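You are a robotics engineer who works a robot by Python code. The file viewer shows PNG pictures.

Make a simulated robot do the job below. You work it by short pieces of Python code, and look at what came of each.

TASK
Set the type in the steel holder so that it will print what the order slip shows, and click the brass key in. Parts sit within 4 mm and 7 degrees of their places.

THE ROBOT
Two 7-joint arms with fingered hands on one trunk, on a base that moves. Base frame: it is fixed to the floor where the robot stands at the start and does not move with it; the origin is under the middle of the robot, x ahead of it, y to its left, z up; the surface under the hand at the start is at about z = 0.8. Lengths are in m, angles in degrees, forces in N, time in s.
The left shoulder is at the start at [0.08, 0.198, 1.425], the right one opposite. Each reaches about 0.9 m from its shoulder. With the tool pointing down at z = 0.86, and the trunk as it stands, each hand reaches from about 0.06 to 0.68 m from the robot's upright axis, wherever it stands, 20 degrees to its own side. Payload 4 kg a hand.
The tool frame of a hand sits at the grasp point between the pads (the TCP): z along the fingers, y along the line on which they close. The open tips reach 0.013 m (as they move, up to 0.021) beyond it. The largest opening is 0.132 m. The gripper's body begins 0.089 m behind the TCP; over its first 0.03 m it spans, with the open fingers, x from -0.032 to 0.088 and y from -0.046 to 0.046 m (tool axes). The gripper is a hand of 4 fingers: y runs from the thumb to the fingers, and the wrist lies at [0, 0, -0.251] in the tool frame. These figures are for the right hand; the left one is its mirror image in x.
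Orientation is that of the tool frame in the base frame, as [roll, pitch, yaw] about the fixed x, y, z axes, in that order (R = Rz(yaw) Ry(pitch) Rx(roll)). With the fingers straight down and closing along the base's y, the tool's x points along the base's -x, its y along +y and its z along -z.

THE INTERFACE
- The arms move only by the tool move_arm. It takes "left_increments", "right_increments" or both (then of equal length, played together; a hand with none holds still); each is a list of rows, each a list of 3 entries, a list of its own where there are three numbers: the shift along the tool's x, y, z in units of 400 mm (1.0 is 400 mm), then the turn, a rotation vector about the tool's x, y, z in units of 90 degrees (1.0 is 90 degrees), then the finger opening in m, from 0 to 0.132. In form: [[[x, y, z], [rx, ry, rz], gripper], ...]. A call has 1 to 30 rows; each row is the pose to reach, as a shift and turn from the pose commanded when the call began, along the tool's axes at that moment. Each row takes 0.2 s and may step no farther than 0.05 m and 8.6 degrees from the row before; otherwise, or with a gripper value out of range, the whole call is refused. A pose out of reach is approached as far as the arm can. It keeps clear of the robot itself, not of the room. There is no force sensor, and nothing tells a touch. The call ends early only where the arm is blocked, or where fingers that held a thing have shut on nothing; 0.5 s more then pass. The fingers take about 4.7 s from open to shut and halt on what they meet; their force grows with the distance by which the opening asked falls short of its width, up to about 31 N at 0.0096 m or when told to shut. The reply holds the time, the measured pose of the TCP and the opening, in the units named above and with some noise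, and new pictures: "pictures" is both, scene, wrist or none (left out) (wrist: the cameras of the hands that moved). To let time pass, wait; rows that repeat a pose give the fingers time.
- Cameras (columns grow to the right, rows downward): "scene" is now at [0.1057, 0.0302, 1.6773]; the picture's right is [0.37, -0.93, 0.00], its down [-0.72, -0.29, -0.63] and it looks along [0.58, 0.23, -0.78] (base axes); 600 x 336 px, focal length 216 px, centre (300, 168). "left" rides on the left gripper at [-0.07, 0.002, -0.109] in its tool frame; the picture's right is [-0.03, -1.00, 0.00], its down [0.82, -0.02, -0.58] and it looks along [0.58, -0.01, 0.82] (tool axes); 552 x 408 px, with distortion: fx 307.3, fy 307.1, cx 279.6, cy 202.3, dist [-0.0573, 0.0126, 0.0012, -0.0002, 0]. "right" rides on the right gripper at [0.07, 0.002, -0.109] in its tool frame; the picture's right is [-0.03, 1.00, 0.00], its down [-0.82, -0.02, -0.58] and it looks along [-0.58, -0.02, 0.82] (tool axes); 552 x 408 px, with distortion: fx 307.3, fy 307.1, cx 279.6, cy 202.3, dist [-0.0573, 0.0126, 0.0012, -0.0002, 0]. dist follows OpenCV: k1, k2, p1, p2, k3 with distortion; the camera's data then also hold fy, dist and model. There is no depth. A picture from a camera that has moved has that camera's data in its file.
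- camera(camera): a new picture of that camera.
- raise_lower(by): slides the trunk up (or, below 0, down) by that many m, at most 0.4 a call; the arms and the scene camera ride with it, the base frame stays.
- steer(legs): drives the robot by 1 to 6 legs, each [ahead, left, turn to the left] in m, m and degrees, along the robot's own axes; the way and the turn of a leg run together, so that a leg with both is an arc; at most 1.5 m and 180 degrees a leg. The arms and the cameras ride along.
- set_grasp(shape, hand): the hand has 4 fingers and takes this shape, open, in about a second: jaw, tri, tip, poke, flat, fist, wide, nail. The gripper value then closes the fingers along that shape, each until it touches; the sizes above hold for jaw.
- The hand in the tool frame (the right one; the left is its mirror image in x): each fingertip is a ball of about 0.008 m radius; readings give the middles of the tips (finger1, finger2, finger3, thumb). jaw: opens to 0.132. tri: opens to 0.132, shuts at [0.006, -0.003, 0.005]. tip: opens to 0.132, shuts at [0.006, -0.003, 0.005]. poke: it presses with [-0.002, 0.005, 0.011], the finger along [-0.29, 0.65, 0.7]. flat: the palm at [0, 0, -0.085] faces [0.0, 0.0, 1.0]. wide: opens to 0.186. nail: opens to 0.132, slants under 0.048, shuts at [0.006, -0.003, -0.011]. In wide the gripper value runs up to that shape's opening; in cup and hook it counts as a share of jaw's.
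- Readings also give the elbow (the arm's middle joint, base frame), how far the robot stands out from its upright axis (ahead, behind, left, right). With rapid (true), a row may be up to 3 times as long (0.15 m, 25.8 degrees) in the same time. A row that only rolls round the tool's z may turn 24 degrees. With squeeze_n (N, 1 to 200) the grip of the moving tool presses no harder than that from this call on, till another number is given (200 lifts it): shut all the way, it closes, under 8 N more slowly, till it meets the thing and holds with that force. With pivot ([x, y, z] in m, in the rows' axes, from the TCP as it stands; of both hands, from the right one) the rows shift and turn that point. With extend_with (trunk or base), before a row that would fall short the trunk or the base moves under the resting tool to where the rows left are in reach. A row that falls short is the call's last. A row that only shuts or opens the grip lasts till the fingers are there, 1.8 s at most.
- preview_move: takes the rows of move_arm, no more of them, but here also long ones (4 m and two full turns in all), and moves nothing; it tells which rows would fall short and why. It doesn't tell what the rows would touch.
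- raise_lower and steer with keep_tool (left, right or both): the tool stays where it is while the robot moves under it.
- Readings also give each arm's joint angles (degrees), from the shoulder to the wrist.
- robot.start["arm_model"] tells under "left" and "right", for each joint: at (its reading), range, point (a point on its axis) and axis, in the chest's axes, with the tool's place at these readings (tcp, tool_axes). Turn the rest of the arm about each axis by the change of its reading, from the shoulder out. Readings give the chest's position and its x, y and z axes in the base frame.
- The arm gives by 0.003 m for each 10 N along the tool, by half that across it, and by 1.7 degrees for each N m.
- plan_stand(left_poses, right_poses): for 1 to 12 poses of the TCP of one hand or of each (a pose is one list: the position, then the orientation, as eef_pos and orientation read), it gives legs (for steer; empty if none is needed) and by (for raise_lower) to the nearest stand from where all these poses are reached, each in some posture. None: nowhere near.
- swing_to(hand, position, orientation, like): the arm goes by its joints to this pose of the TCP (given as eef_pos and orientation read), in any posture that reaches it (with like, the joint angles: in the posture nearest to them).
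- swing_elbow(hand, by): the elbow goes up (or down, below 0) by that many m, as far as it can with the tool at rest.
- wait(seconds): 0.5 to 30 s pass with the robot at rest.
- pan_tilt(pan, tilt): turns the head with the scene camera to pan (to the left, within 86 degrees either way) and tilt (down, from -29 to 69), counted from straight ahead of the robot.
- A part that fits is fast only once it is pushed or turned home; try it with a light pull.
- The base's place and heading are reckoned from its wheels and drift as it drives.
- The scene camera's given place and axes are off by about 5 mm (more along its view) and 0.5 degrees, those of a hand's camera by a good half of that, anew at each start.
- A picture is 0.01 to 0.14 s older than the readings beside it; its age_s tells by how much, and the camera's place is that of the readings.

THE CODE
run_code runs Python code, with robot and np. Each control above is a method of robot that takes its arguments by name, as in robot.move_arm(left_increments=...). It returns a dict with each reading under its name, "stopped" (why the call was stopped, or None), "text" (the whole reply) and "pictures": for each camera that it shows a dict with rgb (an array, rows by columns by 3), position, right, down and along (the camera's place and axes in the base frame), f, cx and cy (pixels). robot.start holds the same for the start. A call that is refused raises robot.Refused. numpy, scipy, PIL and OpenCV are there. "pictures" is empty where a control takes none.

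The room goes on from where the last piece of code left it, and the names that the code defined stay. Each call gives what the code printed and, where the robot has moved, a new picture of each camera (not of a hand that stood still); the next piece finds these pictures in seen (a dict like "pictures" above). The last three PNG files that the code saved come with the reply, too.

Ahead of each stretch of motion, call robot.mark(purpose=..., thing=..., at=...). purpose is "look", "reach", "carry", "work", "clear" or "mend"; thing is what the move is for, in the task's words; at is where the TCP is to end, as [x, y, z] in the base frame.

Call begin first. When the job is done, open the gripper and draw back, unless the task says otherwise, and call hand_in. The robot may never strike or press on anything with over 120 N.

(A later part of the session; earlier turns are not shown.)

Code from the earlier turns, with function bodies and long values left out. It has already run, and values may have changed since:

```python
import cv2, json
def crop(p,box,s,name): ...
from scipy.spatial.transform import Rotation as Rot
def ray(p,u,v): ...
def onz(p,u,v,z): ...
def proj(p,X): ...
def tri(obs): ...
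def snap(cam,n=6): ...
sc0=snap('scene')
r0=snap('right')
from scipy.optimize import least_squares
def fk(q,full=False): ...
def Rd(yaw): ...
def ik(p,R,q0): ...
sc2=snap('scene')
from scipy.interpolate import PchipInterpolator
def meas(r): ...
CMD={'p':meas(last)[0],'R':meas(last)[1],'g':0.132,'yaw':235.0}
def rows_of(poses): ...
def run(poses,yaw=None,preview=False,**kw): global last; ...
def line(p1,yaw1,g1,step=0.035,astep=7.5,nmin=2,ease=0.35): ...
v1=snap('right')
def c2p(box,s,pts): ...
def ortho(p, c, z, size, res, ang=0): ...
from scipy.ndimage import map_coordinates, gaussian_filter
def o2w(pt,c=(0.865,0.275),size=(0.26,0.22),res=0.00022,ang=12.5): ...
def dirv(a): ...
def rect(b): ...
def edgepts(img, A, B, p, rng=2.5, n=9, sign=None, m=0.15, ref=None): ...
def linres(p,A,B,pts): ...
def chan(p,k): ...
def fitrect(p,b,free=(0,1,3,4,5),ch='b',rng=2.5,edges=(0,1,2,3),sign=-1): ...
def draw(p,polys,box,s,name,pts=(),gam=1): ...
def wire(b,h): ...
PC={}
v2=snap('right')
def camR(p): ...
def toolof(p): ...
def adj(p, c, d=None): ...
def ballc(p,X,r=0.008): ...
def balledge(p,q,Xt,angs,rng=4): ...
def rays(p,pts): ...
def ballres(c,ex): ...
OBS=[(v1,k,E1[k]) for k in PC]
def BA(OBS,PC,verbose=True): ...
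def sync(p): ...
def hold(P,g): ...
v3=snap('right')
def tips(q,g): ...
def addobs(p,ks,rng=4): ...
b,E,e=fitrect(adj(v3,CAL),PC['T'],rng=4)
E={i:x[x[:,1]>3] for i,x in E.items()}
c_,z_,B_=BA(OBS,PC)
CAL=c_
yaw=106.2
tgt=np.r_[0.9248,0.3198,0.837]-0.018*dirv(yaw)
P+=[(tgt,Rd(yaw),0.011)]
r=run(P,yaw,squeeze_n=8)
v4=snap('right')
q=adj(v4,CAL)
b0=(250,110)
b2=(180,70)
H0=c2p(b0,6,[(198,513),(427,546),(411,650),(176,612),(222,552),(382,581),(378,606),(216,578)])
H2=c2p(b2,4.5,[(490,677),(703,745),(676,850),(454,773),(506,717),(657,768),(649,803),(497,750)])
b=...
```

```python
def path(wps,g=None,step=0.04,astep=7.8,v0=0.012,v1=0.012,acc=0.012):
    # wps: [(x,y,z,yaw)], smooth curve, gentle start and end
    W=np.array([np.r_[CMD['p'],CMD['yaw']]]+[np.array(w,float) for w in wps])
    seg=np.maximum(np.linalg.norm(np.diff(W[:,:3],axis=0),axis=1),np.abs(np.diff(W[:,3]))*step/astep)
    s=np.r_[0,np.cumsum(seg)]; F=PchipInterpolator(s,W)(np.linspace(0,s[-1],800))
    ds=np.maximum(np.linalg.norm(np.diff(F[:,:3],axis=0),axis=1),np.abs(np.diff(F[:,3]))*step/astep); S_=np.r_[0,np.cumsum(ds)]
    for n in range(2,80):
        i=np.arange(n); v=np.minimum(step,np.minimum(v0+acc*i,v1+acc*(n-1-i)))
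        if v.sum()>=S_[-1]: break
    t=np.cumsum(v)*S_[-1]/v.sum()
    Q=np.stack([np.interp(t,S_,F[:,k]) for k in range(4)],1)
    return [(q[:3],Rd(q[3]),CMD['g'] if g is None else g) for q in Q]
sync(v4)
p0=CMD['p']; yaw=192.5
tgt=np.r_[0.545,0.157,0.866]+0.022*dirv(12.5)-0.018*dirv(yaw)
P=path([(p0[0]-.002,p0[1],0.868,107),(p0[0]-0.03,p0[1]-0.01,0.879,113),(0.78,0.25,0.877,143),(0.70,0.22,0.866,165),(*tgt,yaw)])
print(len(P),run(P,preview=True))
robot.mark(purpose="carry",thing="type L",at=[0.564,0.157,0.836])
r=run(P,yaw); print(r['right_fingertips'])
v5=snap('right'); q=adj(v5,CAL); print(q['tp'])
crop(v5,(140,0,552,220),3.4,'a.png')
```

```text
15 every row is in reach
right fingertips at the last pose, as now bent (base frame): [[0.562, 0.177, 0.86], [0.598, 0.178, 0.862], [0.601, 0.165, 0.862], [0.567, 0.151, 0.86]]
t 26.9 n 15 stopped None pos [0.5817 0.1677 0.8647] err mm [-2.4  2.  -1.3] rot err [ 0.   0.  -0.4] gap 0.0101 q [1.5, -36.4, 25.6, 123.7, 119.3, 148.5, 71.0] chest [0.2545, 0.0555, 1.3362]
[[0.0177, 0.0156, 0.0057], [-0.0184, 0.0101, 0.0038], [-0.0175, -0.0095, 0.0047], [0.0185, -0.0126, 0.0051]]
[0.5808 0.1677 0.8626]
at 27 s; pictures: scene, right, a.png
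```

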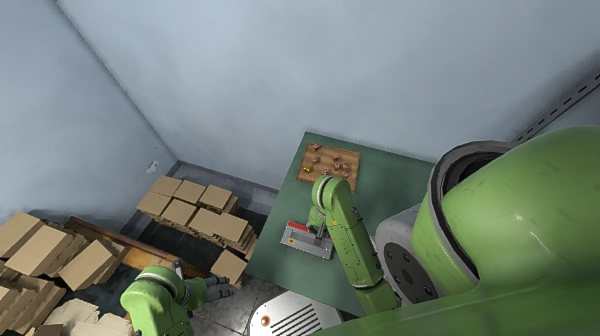

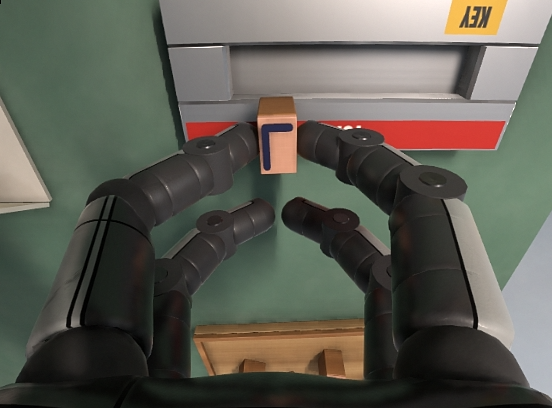

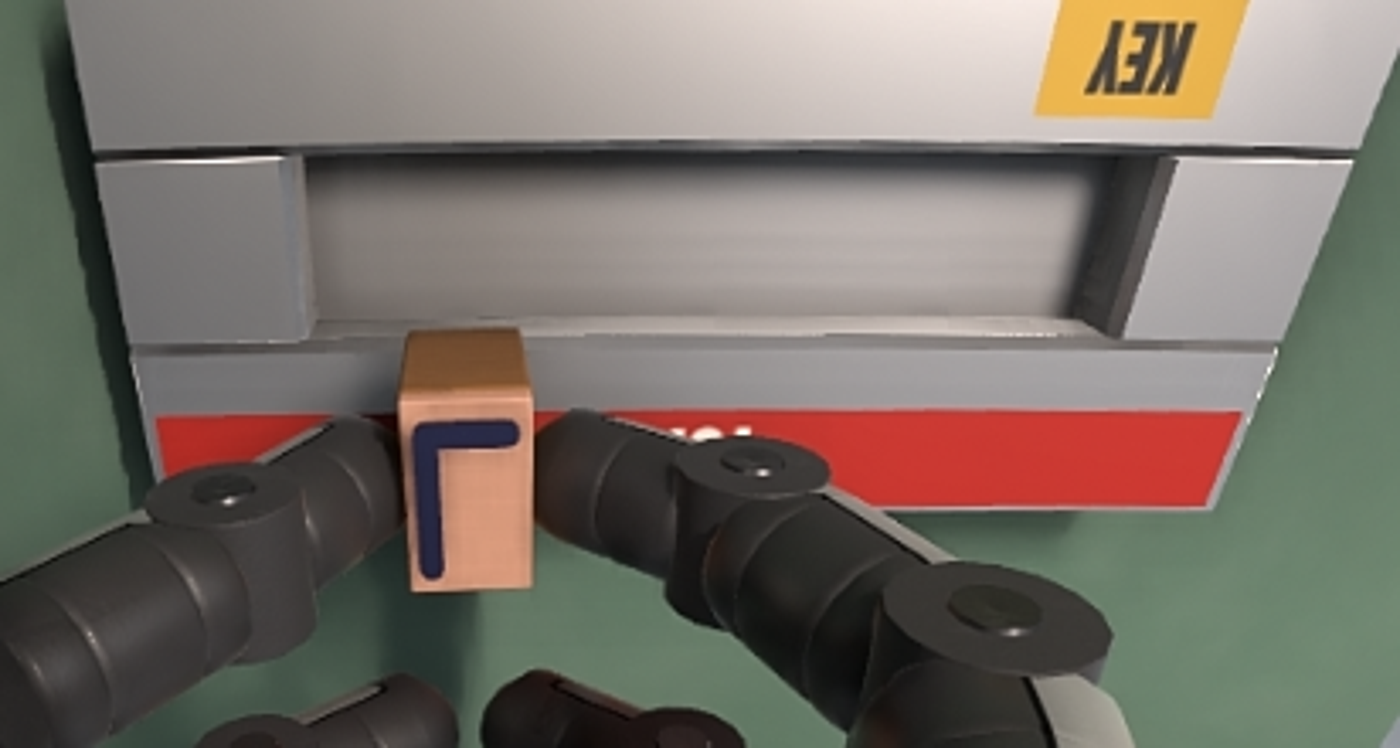

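```python
v5=snap('right'); q5=adj(v5,CAL); print(q5['tp'])
crop(v5,(160,30,320,130),8,'a.png'); crop(v5,(420,25,552,160),8,'b.png')
b5=(140,0)
pts={'farL':(1211,509),'farR':(163,510),'seamR_near':(93,152),'seamL_near':(1358,150),'seamR_far':(131,347),'seamL_far':(1277,347),'sR0':(283,157),'sR1':(298,341),'sL0':(1177,158),'sL1':(1125,338)}
for z in(0.816,0.82,0.824):
    W={k:onz(q5,*c2p(b5,3.4,[v])[0],z) for k,v in pts.items()}
    print(z,np.linalg.norm(W['seamR_near']-W['seamL_near']),np.linalg.norm(W['seamR_far']-W['seamL_far']),np.linalg.norm(W['sR0']-W['sL0']),np.linalg.norm(W['sR0']-W['sR1']),W)
for s_,H in((sc0,H0),(sc2,H2)):
    X=[onz(s_,*h,0.82) for h in H]; print(np.linalg.norm(X[0]-X[1]),np.linalg.norm(X[2]-X[3]))
crop(r0,(340,0,480,40),9,'c.png')
```

```text
[0.5808 0.1677 0.8626]
0.816 0.17515737645665008 0.17461184651355807 0.12355012129752166 0.025360689290710024 {'farL': array([0.5619, 0.2899, 0.816 ]), 'farR': array([0.5952, 0.1187, 0.816 ]), 'seamR_near': array([0.5422, 0.1079, 0.816 ]), 'seamL_near': array([0.508 , 0.2797, 0.816 ]), 'seamR_far': array([0.5687, 0.1134, 0.816 ]), 'seamL_far': array([0.5352, 0.2847, 0.816 ]), 'sR0': array([0.5384, 0.1338, 0.816 ]), 'sR1': array([0.5634, 0.1382, 0.816 ]), 'sL0': array([0.5145, 0.255 , 0.816 ]), 'sL1': array([0.5389, 0.2606, 0.816 ])}
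0.82 0.17069252007378455 0.17016089598437523 0.12040076179672106 0.02471423158653485 {'farL': array([0.5607, 0.2865, 0.82  ]), 'farR': array([0.5931, 0.1197, 0.82  ]), 'seamR_near': array([0.5415, 0.1092, 0.82  ]), 'seamL_near': array([0.5082, 0.2766, 0.82  ]), 'seamR_far': array([0.5673, 0.1145, 0.82  ]), 'seamL_far': array([0.5346, 0.2815, 0.82  ]), 'sR0': array([0.5378, 0.1344, 0.82  ]), 'sR1': array([0.5621, 0.1387, 0.82  ]), 'sL0': array([0.5144, 0.2525, 0.82  ]), 'sL1': array([0.5382, 0.258 , 0.82  ])}
0.824 0.16622766369091893 0.1657099454551924 0.1172514022959205 0.024067773882359797 {'farL': array([0.5594, 0.2831, 0.824 ]), 'farR': array([0.591 , 0.1207, 0.824 ]), 'seamR_near': array([0.5407, 0.1104, 0.824 ]), 'seamL_near': array([0.5083, 0.2735, 0.824 ]), 'seamR_far': array([0.5659, 0.1156, 0.824 ]), 'seamL_far': array([0.5341, 0.2782, 0.824 ]), 'sR0': array([0.5371, 0.135 , 0.824 ]), 'sR1': array([0.5608, 0.1392, 0.824 ]), 'sL0': array([0.5144, 0.25  , 0.824 ]), 'sL1': array([0.5376, 0.2553, 0.824 ])}
0.1768648312176857 0.17236676658365496
0.1743737970067548 0.17299697417026633
at 27 s; pictures: a.png, b.png, c.png
```

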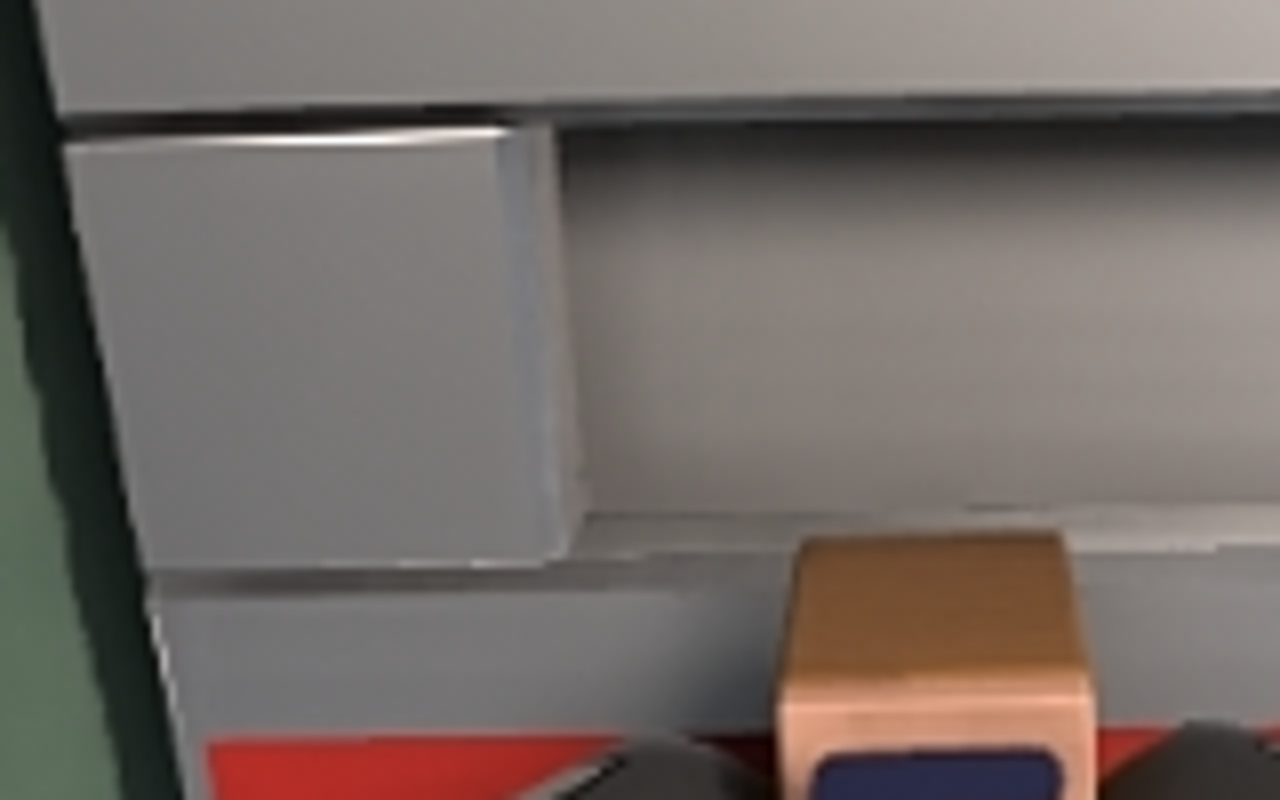

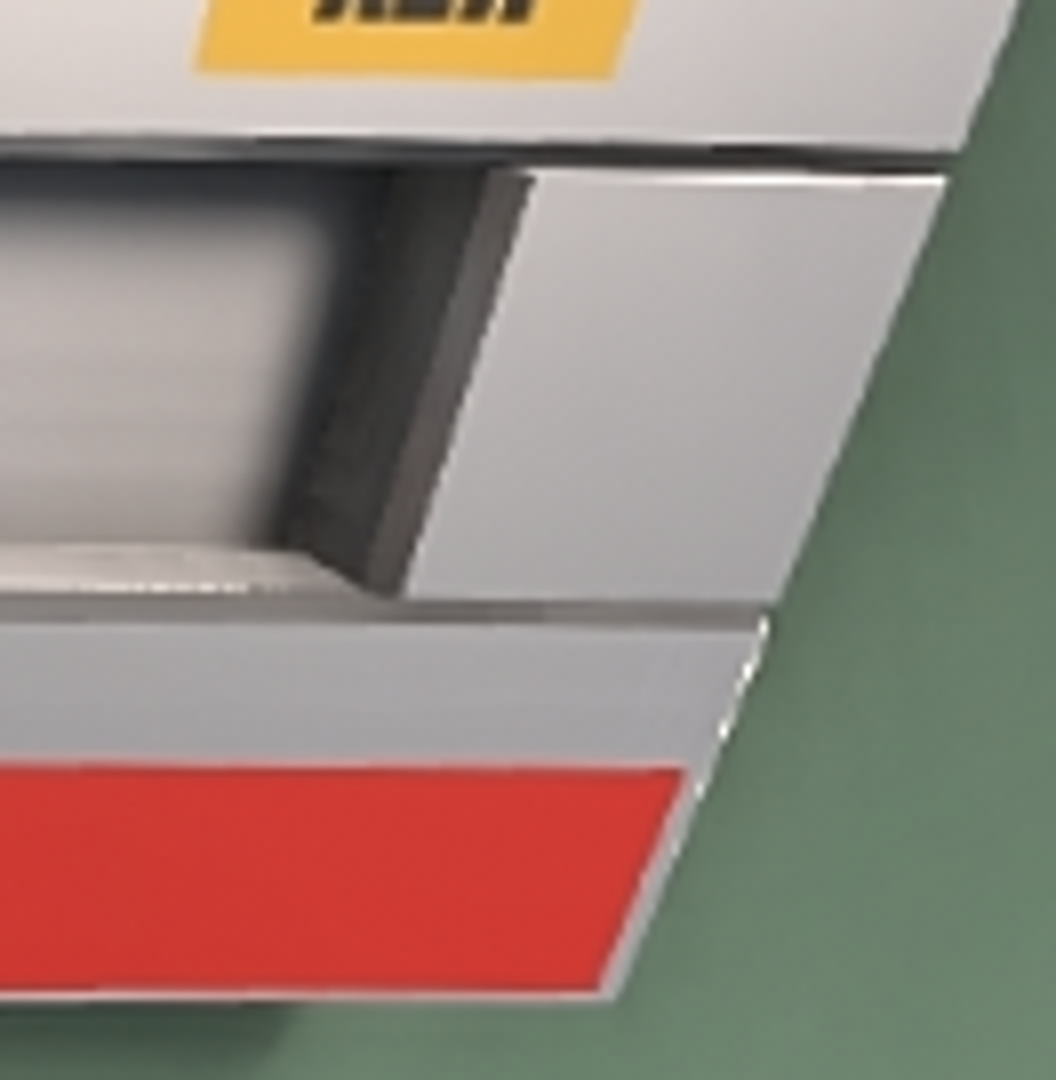

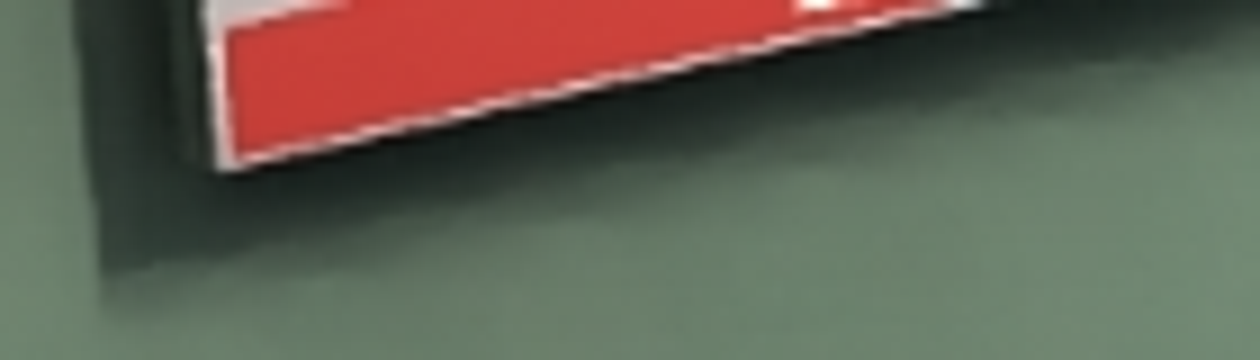

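```python
ZH=0.817
a=lambda x,y,z=ZH: onz(q5,*c2p((160,30),8,[(x,y)])[0],z)
b=lambda x,y,z=ZH: onz(q5,*c2p((420,25),8,[(x,y)])[0],z)
d1=b(965,150)-a(58,115); d2=b(765,630)-a(150,600)
HA=np.degrees(np.arctan2(*(d1+d2)[[1,0]]))-90; print('holder angle',HA)
U,V=dirv(HA),dirv(HA+90)
uv=lambda X:(np.array([X@U,X@V,X[2]])*1000).round(1)
print('near chamfer top',uv(a(58,115)),uv(a(900,98)),uv(b(965,150)),'far chamfer top',uv(a(150,600)),uv(a(600,590)),uv(b(765,630)))
print('endblock R',uv(a(497,130)),uv(a(535,565)),'low',uv(a(530,130,ZH-.002)),uv(a(565,560,ZH-.002)))
print('endblock L',uv(b(536,172)),uv(b(402,597)),'low',uv(b(492,170,ZH-.002)),uv(b(368,594,ZH-.002)))
for z in(.809,.807,.805,.803): print(z,uv(b(300,550,z)),uv(a(585,516,z)))
def boxc(c,R,dim):
    l,w,h=dim; return np.array([c+R@np.array([sx*l/2,sy*w/2,-k*h]) for k in(0,1) for sx,sy in((1,1),(1,-1),(-1,-1),(-1,1))])
EDG=[(0,1),(1,2),(2,3),(3,0),(4,5),(5,6),(6,7),(7,4),(0,4),(1,5),(2,6),(3,7)]
def cedge(p,A,B,rng,n=9,m=.12):
    ts=np.linspace(m,1-m,n); uvs=proj(p,A+ts[:,None]*(B-A)); d=uvs[-1]-uvs[0]; d/=np.linalg.norm(d); nn=np.array([-d[1],d[0]])
    ss=np.arange(-rng,rng+.01,0.1); out=[]
    for q in uvs:
        f=lambda o: np.array([np.mean([map_coordinates(p['f32'][...,c],[(q[1]+k*d[1]+(ss+o)*nn[1]),(q[0]+k*d[0]+(ss+o)*nn[0])],order=1) for k in(-1,0,1)],0) for c in range(3)])
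        gr=np.linalg.norm(f(.7)-f(-.7),axis=0); i=gr.argmax(); w=np.clip(gr-0.6*gr[i],0,None)*(np.abs(ss-ss[i])<1.5)
        if gr[i]>8 and 0<i<len(ss)-1: out.append(q+nn*(w@ss/w.sum()))
    return np.array(out).reshape(-1,2)
def fitbox(p,c,R,dim,rng=4,zsig=1.0,tsig=3,skip=()):
    c0,R0=np.array(c,float),R.copy(); x=np.zeros(6)
    mk=lambda x:(c0+x[:3]/1000,Rot.from_rotvec(x[3:],degrees=True).as_matrix()@R0)
    for it in range(3):
        c,R=mk(x);C=boxc(c,R,dim)
        nrm=[R[:,0],-R[:,1],-R[:,0],R[:,1]]; vis=[]
        for i in range(4):
            d=p['position']-C[i]; vis.append(nrm[i]@d/np.linalg.norm(d)>0.1)
        es=[0,1,2,3]+[4+i for i in range(4) if vis[i]]+[8+i for i in range(4) if vis[i] or vis[i-1]]
        E={e:cedge(p,C[EDG[e][0]],C[EDG[e][1]],rng if it==0 else 2) for e in es if e not in skip}
        def f(x):
            C=boxc(*mk(x),dim); return np.concatenate([linres(p,C[EDG[e][0]],C[EDG[e][1]],E[e])/.7 for e in E]+[[x[2]/zsig],x[3:5]/tsig])
        x=least_squares(f,x,loss='soft_l1').x
    return (*mk(x),E)
Rz=lambda a:Rot.from_euler('z',a,degrees=True).as_matrix()
def bw(c,R,dim): C=boxc(c,R,dim); return [C[list(e)] for e in EDG]
def intool(q,c,R,h=.03): return (q['tR'].T@(c-q['tp'])*1000).round(1),(q['tR'].T@(c-R[:,2]*h-q['tp'])*1000).round(1),Rot.from_matrix(R).as_euler('xyz',degrees=True).round(1)
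DIM={'L':(.024,.015,.03)}
for p in(v2,v3,v4):
    q=adj(p,CAL); c,R,E=fitbox(q,PC['L'][:3],Rz(-73.8),DIM['L']); print(c,intool(q,c,R))
ct,Rt=q['tR'].T@(c-q['tp']),q['tR'].T@R
c,R,E=fitbox(q5,q5['tp']+q5['tR']@ct,q5['tR']@Rt,DIM['L']); print(uv(c),uv(c-R[:,2]*.03),intool(q5,c,R))
draw(q5,bw(c,R,DIM['L']),(220,80,340,190),9,'a.png',pts=np.concatenate(list(E.values())))
```

```text
holder angle 11.265936369497979
near chamfer top [552.6   0.2 817. ] [552.8  49.1 817. ] [552.6 174.8 817. ] far chamfer top [581.1   0.2 817. ] [581.1  29.2 817. ] [581.1 174.3 817. ]
endblock R [554.1  25.7 817. ] [579.4  25.3 817. ] low [554.4  27.3 815. ] [579.7  26.9 815. ]
endblock L [554.2 149.4 817. ] [579.3 149.4 817. ] low [554.4 147.9 815. ] [579.7 148.3 815. ]
0.809 [578.5 146.3 809. ] [578.6  27.4 809. ]
0.807 [579.1 147.5 807. ] [579.1  27.1 807. ]
0.805 [579.6 148.6 805. ] [579.7  26.8 805. ]
0.803 [580.2 149.7 803. ] [580.2  26.5 803. ]
[0.9268 0.3207 0.8353] (array([ 9.6, -7.4, 42.4]), array([ 9.6, -7.8, 72.4]), array([  1.7,  -0.1, -72.5]))
[0.9251 0.319  0.8346] (array([16. , -1.4, 24. ]), array([15.9, -1.4, 54. ]), array([  0. ,  -0.3, -73.4]))
[0.9264 0.3188 0.8353] (array([17.1, -0.2,  1.2]), array([16.4, -0.1, 31.2]), array([ -0.1,  -1.5, -74. ]))
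[584.3  51.6 861.5] [585.9  50.7 831.6] (array([18. ,  0.8,  1.1]), array([16.5, -0.1, 31.1]), array([-1.7, -2.9, 12.3]))
at 27 s; pictures: a.png
```

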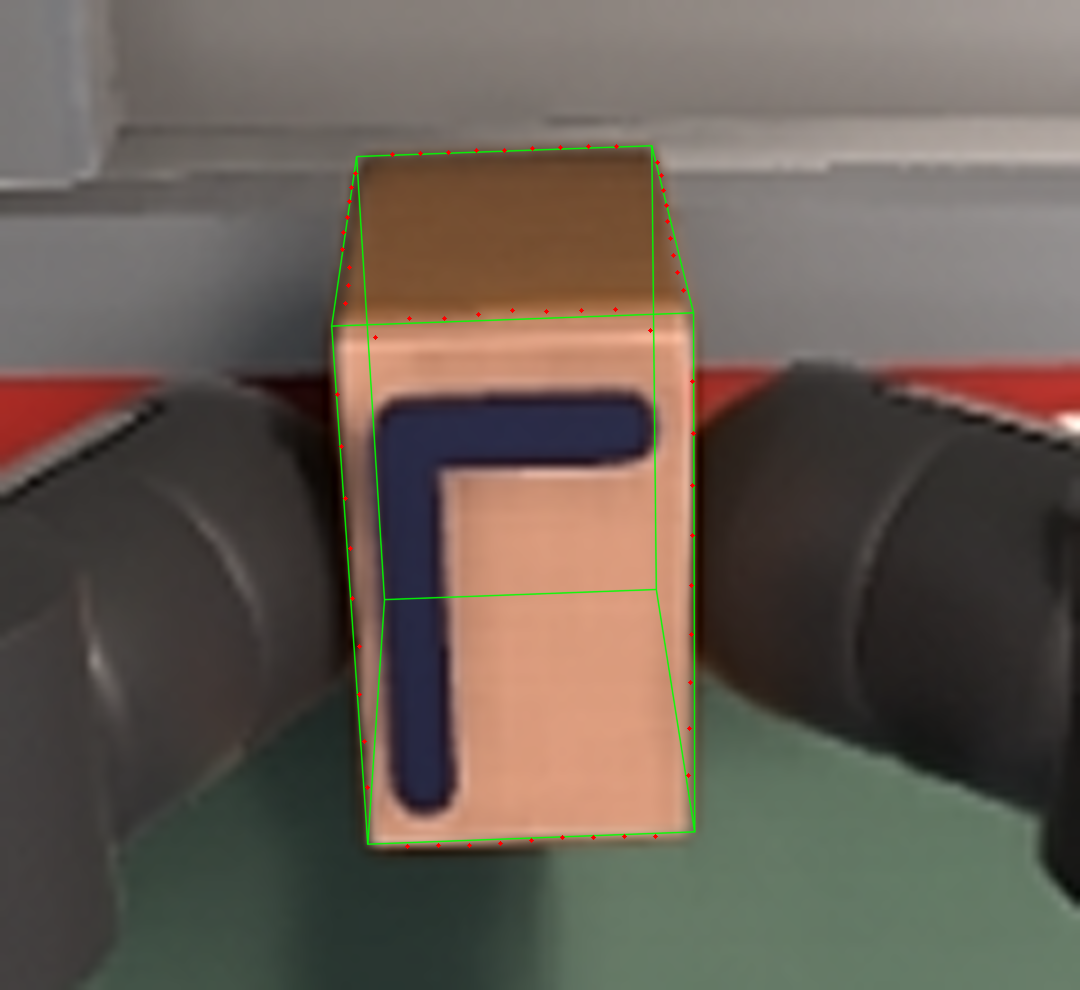

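```python
W=lambda u,v,z:(U*u+V*v+np.array([0,0,z]))/1000
def toolfor(q,c,R,bot,k=1.0,h=.03,ang=None):
    # tool pose that puts the held piece's bottom centre at bot, upright (share k of the tilt), square to the slot
    Rw=Rz(HA if ang is None else ang); dv=Rot.from_matrix(Rw@R.T).as_rotvec(); dv[:2]*=k; D=Rot.from_rotvec(dv).as_matrix()
    return bot+D@(q['tp']-(c-R[:,2]*h)), D@q['tR']
def seg(p1,R1,n,g=None,p0=None,R0=None,ease=.6):
    p0=CMD['p'] if p0 is None else p0; R0=CMD['R'] if R0 is None else R0
    dv=Rot.from_matrix(R1@R0.T).as_rotvec(); out=[]
    for i in range(1,n+1):
        t=i/n;s=(1-ease)*t+ease*(3*t*t-2*t**3); out.append((p0+(p1-p0)*s,Rot.from_rotvec(dv*s).as_matrix()@R0,CMD['g'] if g is None else g))
    return out
def holderlines(du=0,dv=0,dz=0):
    w=lambda u,v,z:W(u+du,v+dv,z+dz)
    return [np.array([w(552.6,.2,817),w(552.6,174.6,817)]),np.array([w(581.1,.2,817),w(581.1,174.6,817)]),np.array([w(554.1,25.5,817),w(579.4,25.5,817)]),np.array([w(554.1,149.4,817),w(579.4,149.4,817)]),np.array([w(527,.2,817),w(607,.2,817),w(607,174.6,817),w(527,174.6,817)]),np.array([w(579.4,27,806),w(579.4,148,806)])]
ct,Rt=q5['tR'].T@(c-q5['tp']),q5['tR'].T@R
sync(v5)
p1,R1=toolfor(q5,c,R,W(566.85,35.6,822),k=.85)
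r=run(seg(p1,R1,4),191.3)
v6=snap('right'); q=adj(v6,CAL); print(q['tp'])
c,R,E=fitbox(q,q['tp']+q['tR']@ct,q['tR']@Rt,DIM['L']); print(uv(c),uv(c-R[:,2]*.03),intool(q,c,R))
draw(q,bw(c,R,DIM['L'])+holderlines(),(170,20,552,200),3.7,'a.png')
crop(v6,(180,50,360,170),8,'b.png')
```

```text
t 28.6 n 4 stopped None pos [0.5677 0.1489 0.8542] err mm [1.1 0.6 1.9] rot err [ 0.27 -0.18  0.27] gap 0.0119 q [5.5, -45.9, 32.9, 120.3, 130.1, 138.2, 76.3] chest [0.2539, 0.0559, 1.3371]
[0.5678 0.1484 0.8548]
[567.7  35.  854.8] [568.1  35.5 824.8] (array([18.1,  0.5,  0.7]), array([16.6,  0.1, 30.7]), array([ 0.9, -0.7, 11.5]))
at 29 s; pictures: scene, right, a.png, b.png
```

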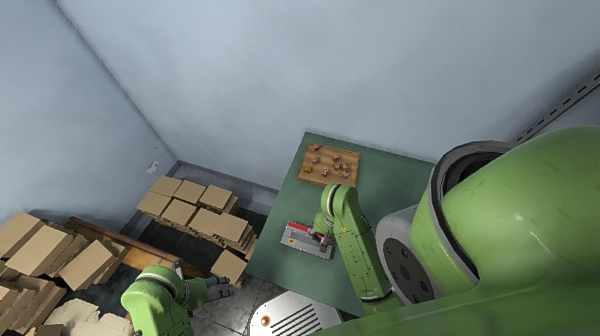

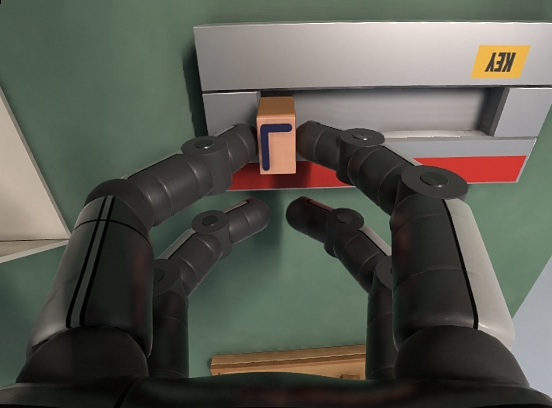

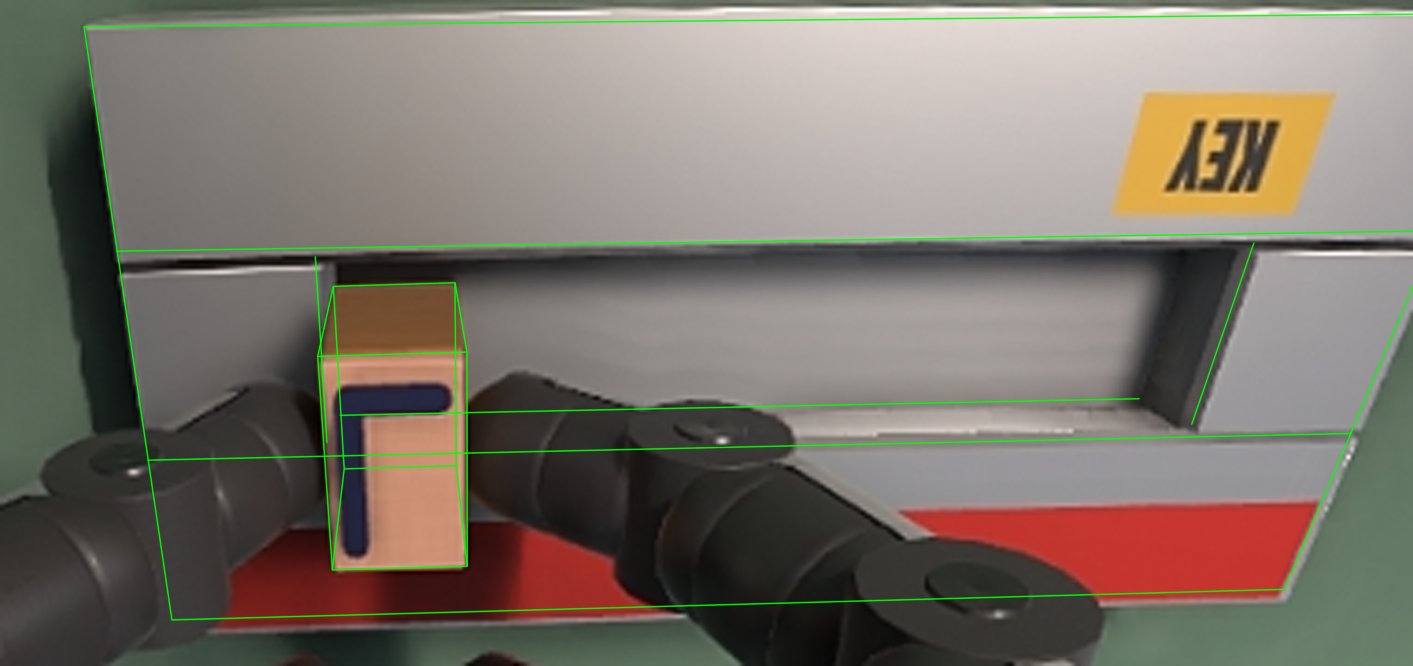

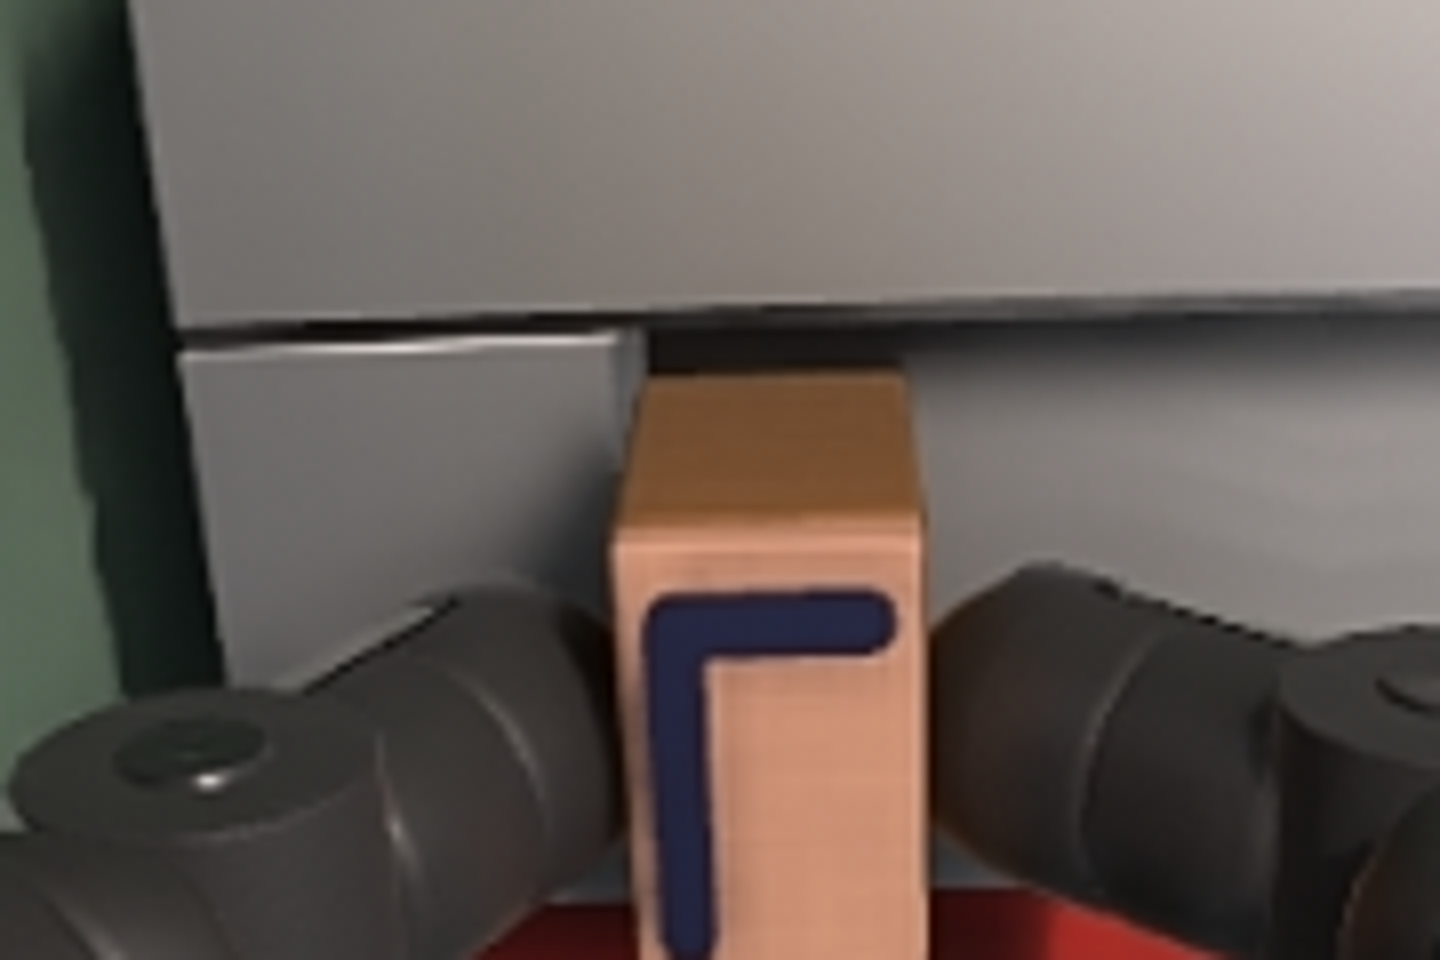

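```python
print('red',uv(a(207,742)),uv(b(685,768)),uv(b(600,992)),'key',uv(b(197,71)),uv(b(616,80)),'far',uv(b(615,1000)))
q6=adj(v6,CAL); e6=lambda x,y: uv(onz(q6,*c2p((170,20),3.7,[(x,y)])[0],ZH))
print('v6 key',e6(1113,214),e6(1293,214),e6(1145,93),e6(1336,94),'red',e6(1320,502),'near',e6(86,24))
HL={'seamN':('u',552.65,2,173),'seamF':('u',581.1,2,173),'redN':('u',590.4,4,171),'redF':('u',607.2,4,171),'R':('v',0.2,529,606),'L':('v',174.6,529,606),'eR':('v',25.5,555,579),'eL':('v',149.4,555,579),
 'kR':('v',129.,534,548),'kL':('v',153.,534,548),'kF':('u',548.5,130,152),'kN':('u',534,130,152),'redR':('v',2.2,591,607),'redL':('v',172.6,591,607)}
def hline(k,val=None):
    t,x,a0,a1=HL[k]; x=x if val is None else val
    return (W(x,a0,817),W(x,a1,817)) if t=='u' else (W(a0,x,817),W(a1,x,817))
def fingermask(q,held=None,extra=()):
    m=np.zeros(q['rgb'].shape[:2],np.uint8)
    g=cv2.GaussianBlur(q['f32'].max(2),(0,0),1.0)
    m[(g<85)]=1; m=cv2.morphologyEx(m,cv2.MORPH_OPEN,np.ones((11,11),np.uint8)); m[:115]=0
    for C in list(extra)+([held] if held is not None else []):
        cv2.fillConvexPoly(m,cv2.convexHull(proj(q,C).astype(np.int32)),1)
    return cv2.dilate(m,np.ones((13,13),np.uint8))
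def hpts(q,k,rng,m):
    A,B=hline(k); n=int(np.clip(np.linalg.norm(A-B)/.003,6,30))
    P=cedge(q,A,B,rng,n=n,m=.04)
    P=P[(P[:,0]>4)&(P[:,0]<547)&(P[:,1]>4)&(P[:,1]<400)]
    return P[m[P[:,1].astype(int),P[:,0].astype(int)]==0]
def register(p,held=None,extra=(),keys=None,rng0=5):
    d=np.zeros(6); keys=keys or list(HL)
    for rng in(rng0,3,1.8):
        q=adj(p,CAL,d); m=fingermask(q,held,extra); E={k:hpts(q,k,rng,m) for k in keys}
        def f(d):
            q=adj(p,CAL,d); return np.concatenate([linres(q,*hline(k),E[k])/.5 for k in E]+[d[:3]/1.0,d[3:]/.06])
        s=least_squares(f,d,loss='cauchy'); d=s.x
    print('reg',d.round(2),'n',sum(len(e) for e in E.values()),'med',np.median(abs(s.fun)).round(2)*.5)
    return adj(p,CAL,d),E
base=['seamN','seamF','R','L','eR','eL']
for p in(v5,v6):
    qq,E=register(p,keys=base); m=fingermask(qq)
    for k in HL:
        P=hpts(qq,k,3,m)
        if len(P): X=np.array([uv(onz(qq,*x,ZH)) for x in P])[:,0 if HL[k][0]=='u' else 1]; print('  ',k,HL[k][1],np.median(X).round(2),X.std().round(2),len(P))
```

```text
red [590.7   2.2 817. ] [590.4 172.6 817. ] [606.8 172.9 817. ] key [549.2 127.7 817. ] [549.3 152.4 817. ] far [607.4 174.3 817. ]
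v6 key [550.4 128.8 817. ] [550.5 153.5 817. ] [536.1 128.7 817. ] [536.1 153.6 817. ] red [592.  174.2 817. ] near [526.7   0.5 817. ]
reg [ 0.04  0.08 -0.06  0.01  0.01 -0.01] n 103 med 0.085
   seamN 552.65 552.6 0.33 26
   seamF 581.1 581.1 0.43 21
   redN 590.4 590.6 0.37 21
   redF 607.2 607.6 0.37 9
   R 0.2 0.2 0.09 21
   L 174.6 174.6 0.4 18
   eR 25.5 26.6 0.45 5
   eL 149.4 149.4 0.03 7
   kR 129.0 127.8 0.0 1
   kL 153.0 152.2 0.0 4
   kF 548.5 549.4 0.0 7
   redR 2.2 2.1 0.0 2
   redL 172.6 172.7 0.07 6
reg [-0.9  -0.49 -1.15  0.02 -0.   -0.04] n 72 med 0.105
   seamN 552.65 552.7 0.5 28
   seamF 581.1 581.1 0.07 12
   redN 590.4 590.7 0.07 11
   redF 607.2 606.95 0.36 6
   R 0.2 0.2 0.04 10
   L 174.6 174.5 0.82 13
   eR 25.5 26.3 0.37 3
   eL 149.4 149.5 0.0 3
   kR 129.0 127.8 0.3 6
   kL 153.0 152.3 0.0 5
   kF 548.5 549.4 0.0 7
   kN 534 535.0 0.03 7
   redL 172.6 172.8 0.06 6
at 29 s; pictures: none, as the robot has not moved
```

```python
for k,x in dict(redN=590.65,redF=607.1,kR=127.8,kL=152.3,kF=549.4,kN=535.0,redL=172.75).items(): HL[k]=(HL[k][0],x)+HL[k][2:]
HL.pop('eR')
HELD={'ct':ct,'Rt':Rt}; SET={}
def look_held(k,skip=(),box=(170,20,420,220),s=5.5,rng=4):
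    p=snap('right'); q=adj(p,CAL)
    c,R,E=fitbox(q,q['tp']+q['tR']@HELD['ct'],q['tR']@HELD['Rt'],DIM[k],skip=skip,rng=rng)
    ct,Rt=q['tR'].T@(c-q['tp']),q['tR'].T@R; HELD.update(ct=ct,Rt=Rt)
    q,E2=register(p,held=boxc(c,R,DIM[k]),extra=[boxc(*SET[j],DIM[j]) for j in SET])
    c,R=q['tp']+q['tR']@ct,q['tR']@Rt
    print('top',uv(c),'bottom',uv(c-R[:,2]*DIM[k][2]),intool(q,c,R,DIM[k][2]))
    draw(q,bw(c,R,DIM[k])+holderlines()+sum([bw(*SET[j],DIM[j])[:4] for j in SET],[]),box,s,'a.png'); crop(p,box,s,'b.png')
    return p,q,c,R
p,q,c,R=look_held('L')
CMD['p'],CMD['R']=q['tp'],q['tR']
pa,Ra=toolfor(q,c,R,W(566.85,35.1,818),k=.5); pb,Rb=toolfor(q,c,R,W(566.85,35.0,806.3),k=.5)
r=run(seg(pa,Ra,2,ease=0)+seg(pb,Rb,3,p0=pa,R0=Ra,ease=0))
p,q,c,R=look_held('L')
```

```text
reg [-0.92 -0.49 -1.13  0.01 -0.01 -0.05] n 119 med 0.1
top [566.7  34.7 853.6] bottom [567.1  35.2 823.6] (array([18.1,  0.5,  0.7]), array([16.6,  0.1, 30.7]), array([ 0.9, -0.7, 11.5]))
t 30.1 n 5 stopped None pos [0.5665 0.1492 0.8393] err mm [-0.3  1.4  3.1] rot err [ 0.28  0.06 -0.14] gap 0.0108 q [5.6, -46.6, 33.8, 116.5, 134.3, 132.4, 80.6] chest [0.253, 0.0548, 1.3387]
reg [-0.15 -1.42 -2.93  0.   -0.   -0.05] n 83 med 0.125
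top [566.6  35.3 836. ] bottom [567.3  35.6 806. ] (array([17.8,  0.9,  1.2]), array([15.7,  0.5, 31.1]), array([ 0.7, -1.4, 11.5]))
at 30 s; pictures: scene, right, a.png, b.png
```

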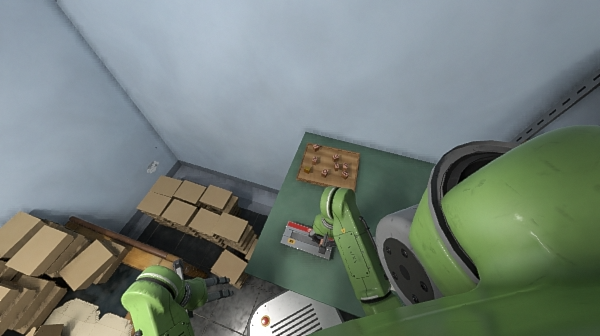

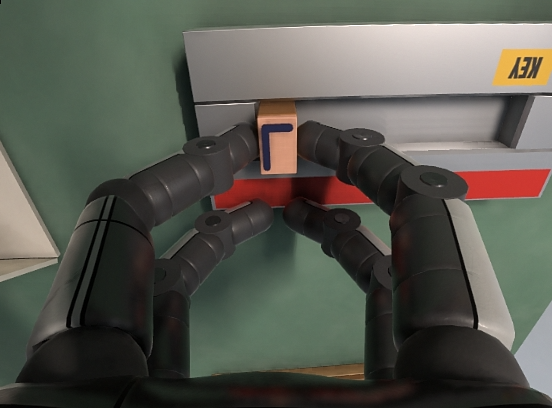

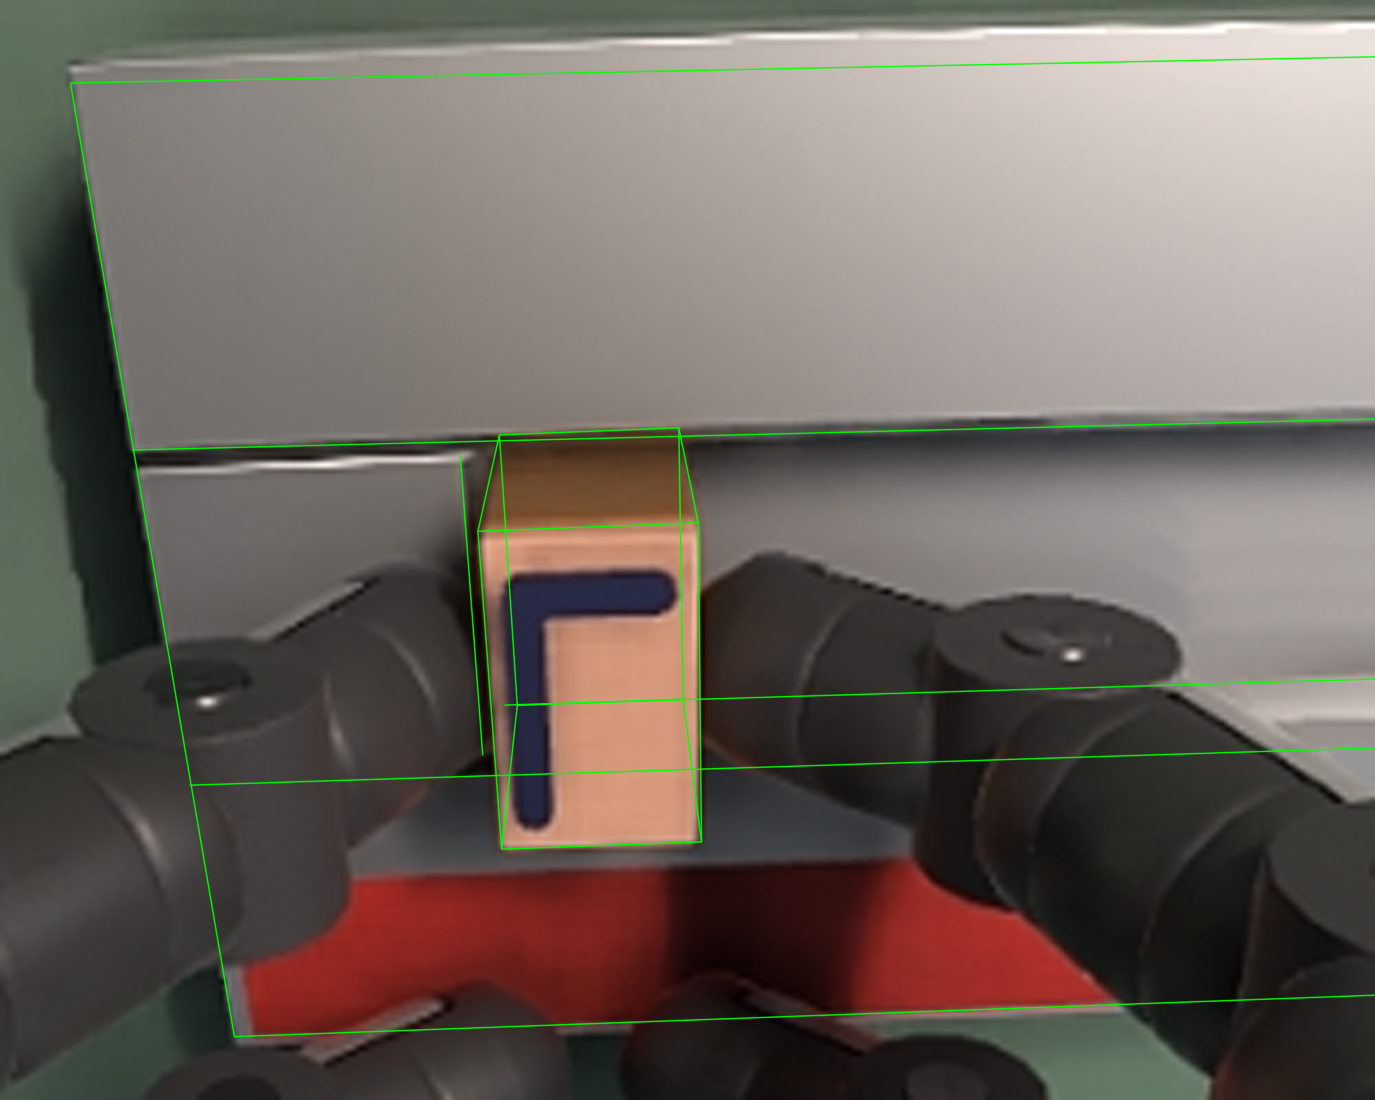

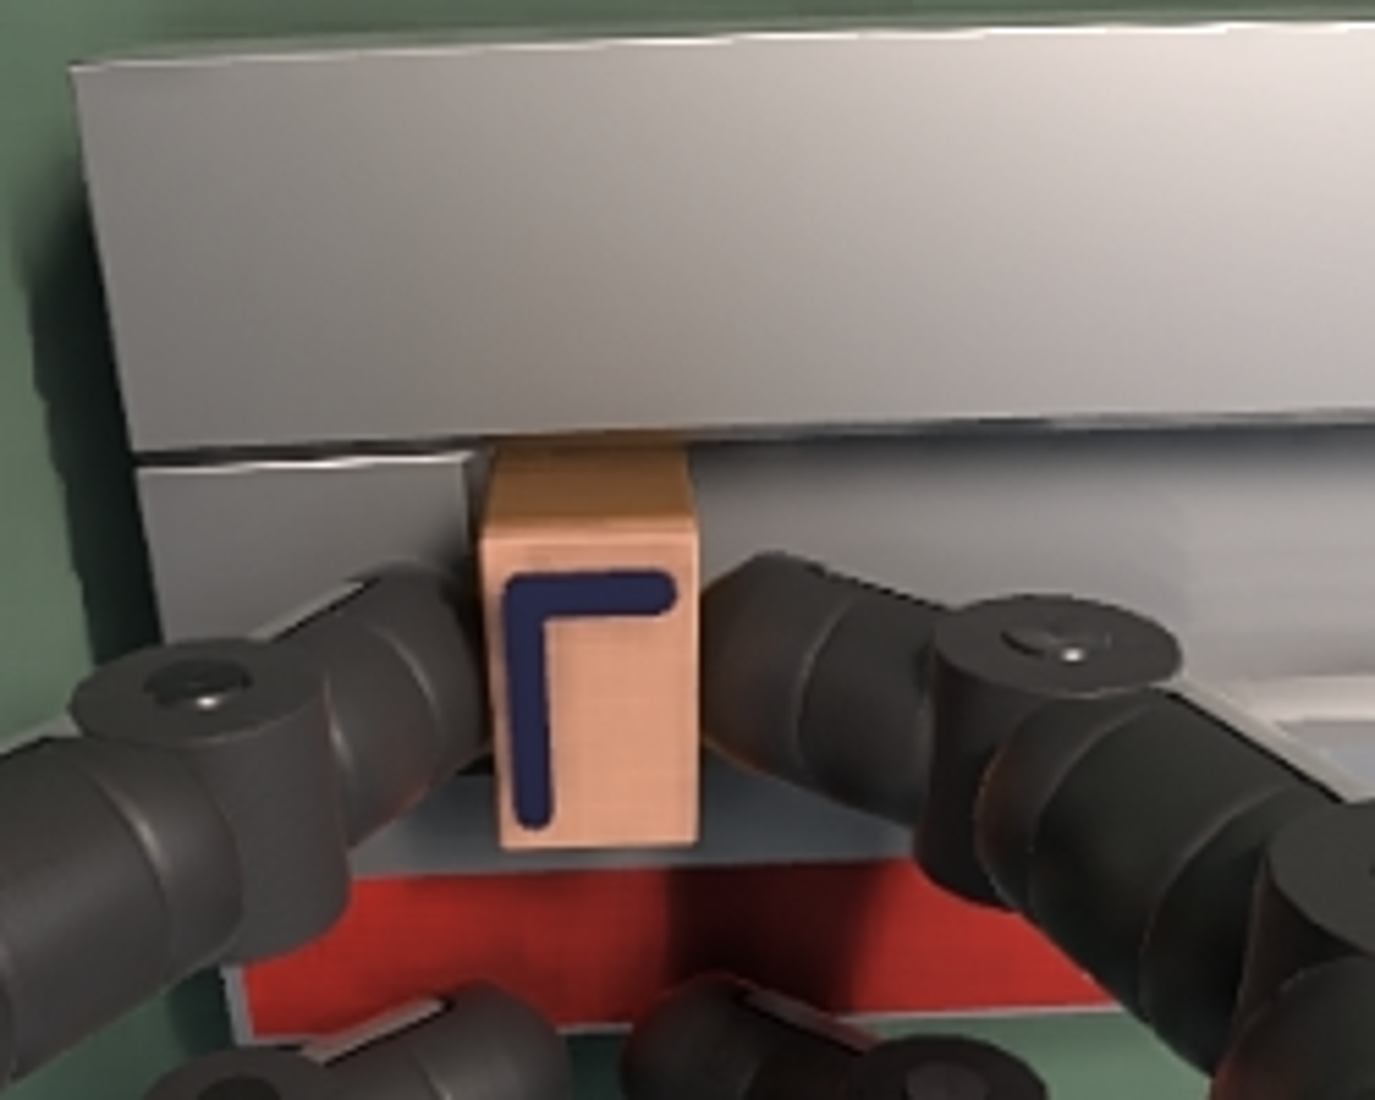

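```python
SET['L']=(W(566.8,35.0,836),Rz(HA))
for k,w in {'O':.0185,'T':.0163,'2':.0152,'7':.015,'B':.018,'K':.016,'P':.0175,'5':.015}.items(): DIM[k]=(.024,w,.03)
def release(d=(0,0,0),g=0.034,thing=''):
    p1=CMD['p']+W(*d)
    robot.mark(purpose="clear",thing=thing,at=[float(x) for x in p1])
    P=([(p1,CMD['R'],CMD['g'])] if any(d) else [])+[(p1,CMD['R'],g)]
    return run(P)
def blend(P,n=3):
    # fade the present small lean of the tool out over the first rows
    dv=Rot.from_matrix(Rd(CMD['yaw']).T@CMD['R']).as_rotvec()
    return [(p,R@Rot.from_rotvec(dv*max(0,1-(i+1)/n)).as_matrix(),g) for i,(p,R,g) in enumerate(P)]
def look_piece(k,box=(150,20,410,250),s=5,g=.034,rng=5):
    p=snap('right'); q=adj(p,CAL)
    c,R,E=fitbox(q,np.r_[PC[k][:2],.8365],Rz(PC[k][3]),DIM[k],rng=rng,tsig=.3,zsig=.7)
    print(k,c,intool(q,c,R),'tcp',q['tp'])
    draw(q,bw(c,R,DIM[k])+tips(q,g),box,s,'a.png',pts=np.concatenate(list(E.values())))
    return p,q,c,R
r=release((0,-.5,-.4),thing='type L')
vL=snap('right'); crop(vL,(170,20,420,220),4,'b.png')
p0=CMD['p']; yaw=PC['O'][3]+270; tgt=np.r_[PC['O'][:2],0.859]-0.018*dirv(yaw)
robot.mark(purpose="reach",thing="type O",at=[float(tgt[0]),float(tgt[1]),0.836])
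P=blend(path([(p0[0]+.001,p0[1],0.856,191.5),(p0[0]+.03,p0[1]+.015,0.864,199),(tgt[0]-.03,tgt[1]-.015,0.864,yaw-7),(*tgt,yaw)]),5)
r=run(P,yaw)
p,q,c,R=look_piece('O')
```

```text
t 31.8 n 2 stopped None pos [0.5677 0.1485 0.8392] err mm [0.8 1.2 3.4] rot err [ 0.21 -0.06 -0.14] gap 0.0405 q [5.7, -46.7, 33.8, 116.6, 134.1, 132.4, 80.5] chest [0.2529, 0.0552, 1.3387]
t 33.0 n 13 stopped None pos [0.5861 0.1572 0.863 ] err mm [-222.5 -124.7    4. ] rot err [ -1.03   1.47 -72.97] gap 0.0339 q [6.4, -47.0, 41.6, 113.5, 127.1, 140.4, 69.0] chest [0.2553, 0.0555, 1.3384]
t: 33.0
left_eef_pos: [0.2332, 0.3718, 0.8487]
left_orientation: [-179.9, 0.0, -124.9]
left_finger_gap: 0.1319
left_shape: jaw
left_fingertips: [[-0.0176, 0.0742, 0.0049], [0.0179, 0.0746, 0.0053], [0.018, -0.0743, 0.0049], [-0.0189, -0.0748, 0.0048]]
left_joint angles: [0.9, -25.2, -7.0, 143.2, 123.0, 144.1, -147.9]
left_elbow: [0.066, 0.1245, 1.0269]
right_eef_pos: [0.5861, 0.1572, 0.863]
right_orientation: [179.5, -1.6, -164.3]
right_finger_gap: 0.0339
right_shape: tip
right_fingertips: [[0.0188, 0.0255, 0.0042], [-0.0178, 0.0252, 0.0058], [-0.0176, -0.0249, 0.0056], [0.0176, -0.025, 0.0053]]
right_joint angles: [6.4, -47.0, 41.6, 113.5, 127.1, 140.4, 69.0]
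right_elbow: [0.3937, -0.0707, 1.0539]
right hand out of reach, approached as far as the arm can: row 3 (row 3: the arm would meet the robot's body; short by 0.021 m and 5.0 degrees)
right joints allow a turn about the tool's z of: [120.0, 0.0]
trunk travel left (down, up): [-0.746, 0.094]
robot x, y, heading: [0.2545, 0.0576, 55.0]
stands out: [0.342, 0.275, 0.283, 0.28]
chest position: [0.2553, 0.0555, 1.3384]
chest axes: [[0.5728, 0.8197, -0.0003], [-0.8197, 0.5728, 0.0], [0.0002, 0.0003, 1.0]]
head pan, tilt: [-25.0, 55.9]
O [0.8106 0.2646 0.8366] (array([-245.6,   42. ,   20.1]), array([-246.5,   41.6,   50.1]), array([-0. , -0. , -0.8])) tcp [0.5863 0.1576 0.8633]
at 33 s; pictures: scene, right, b.png, a.png
```

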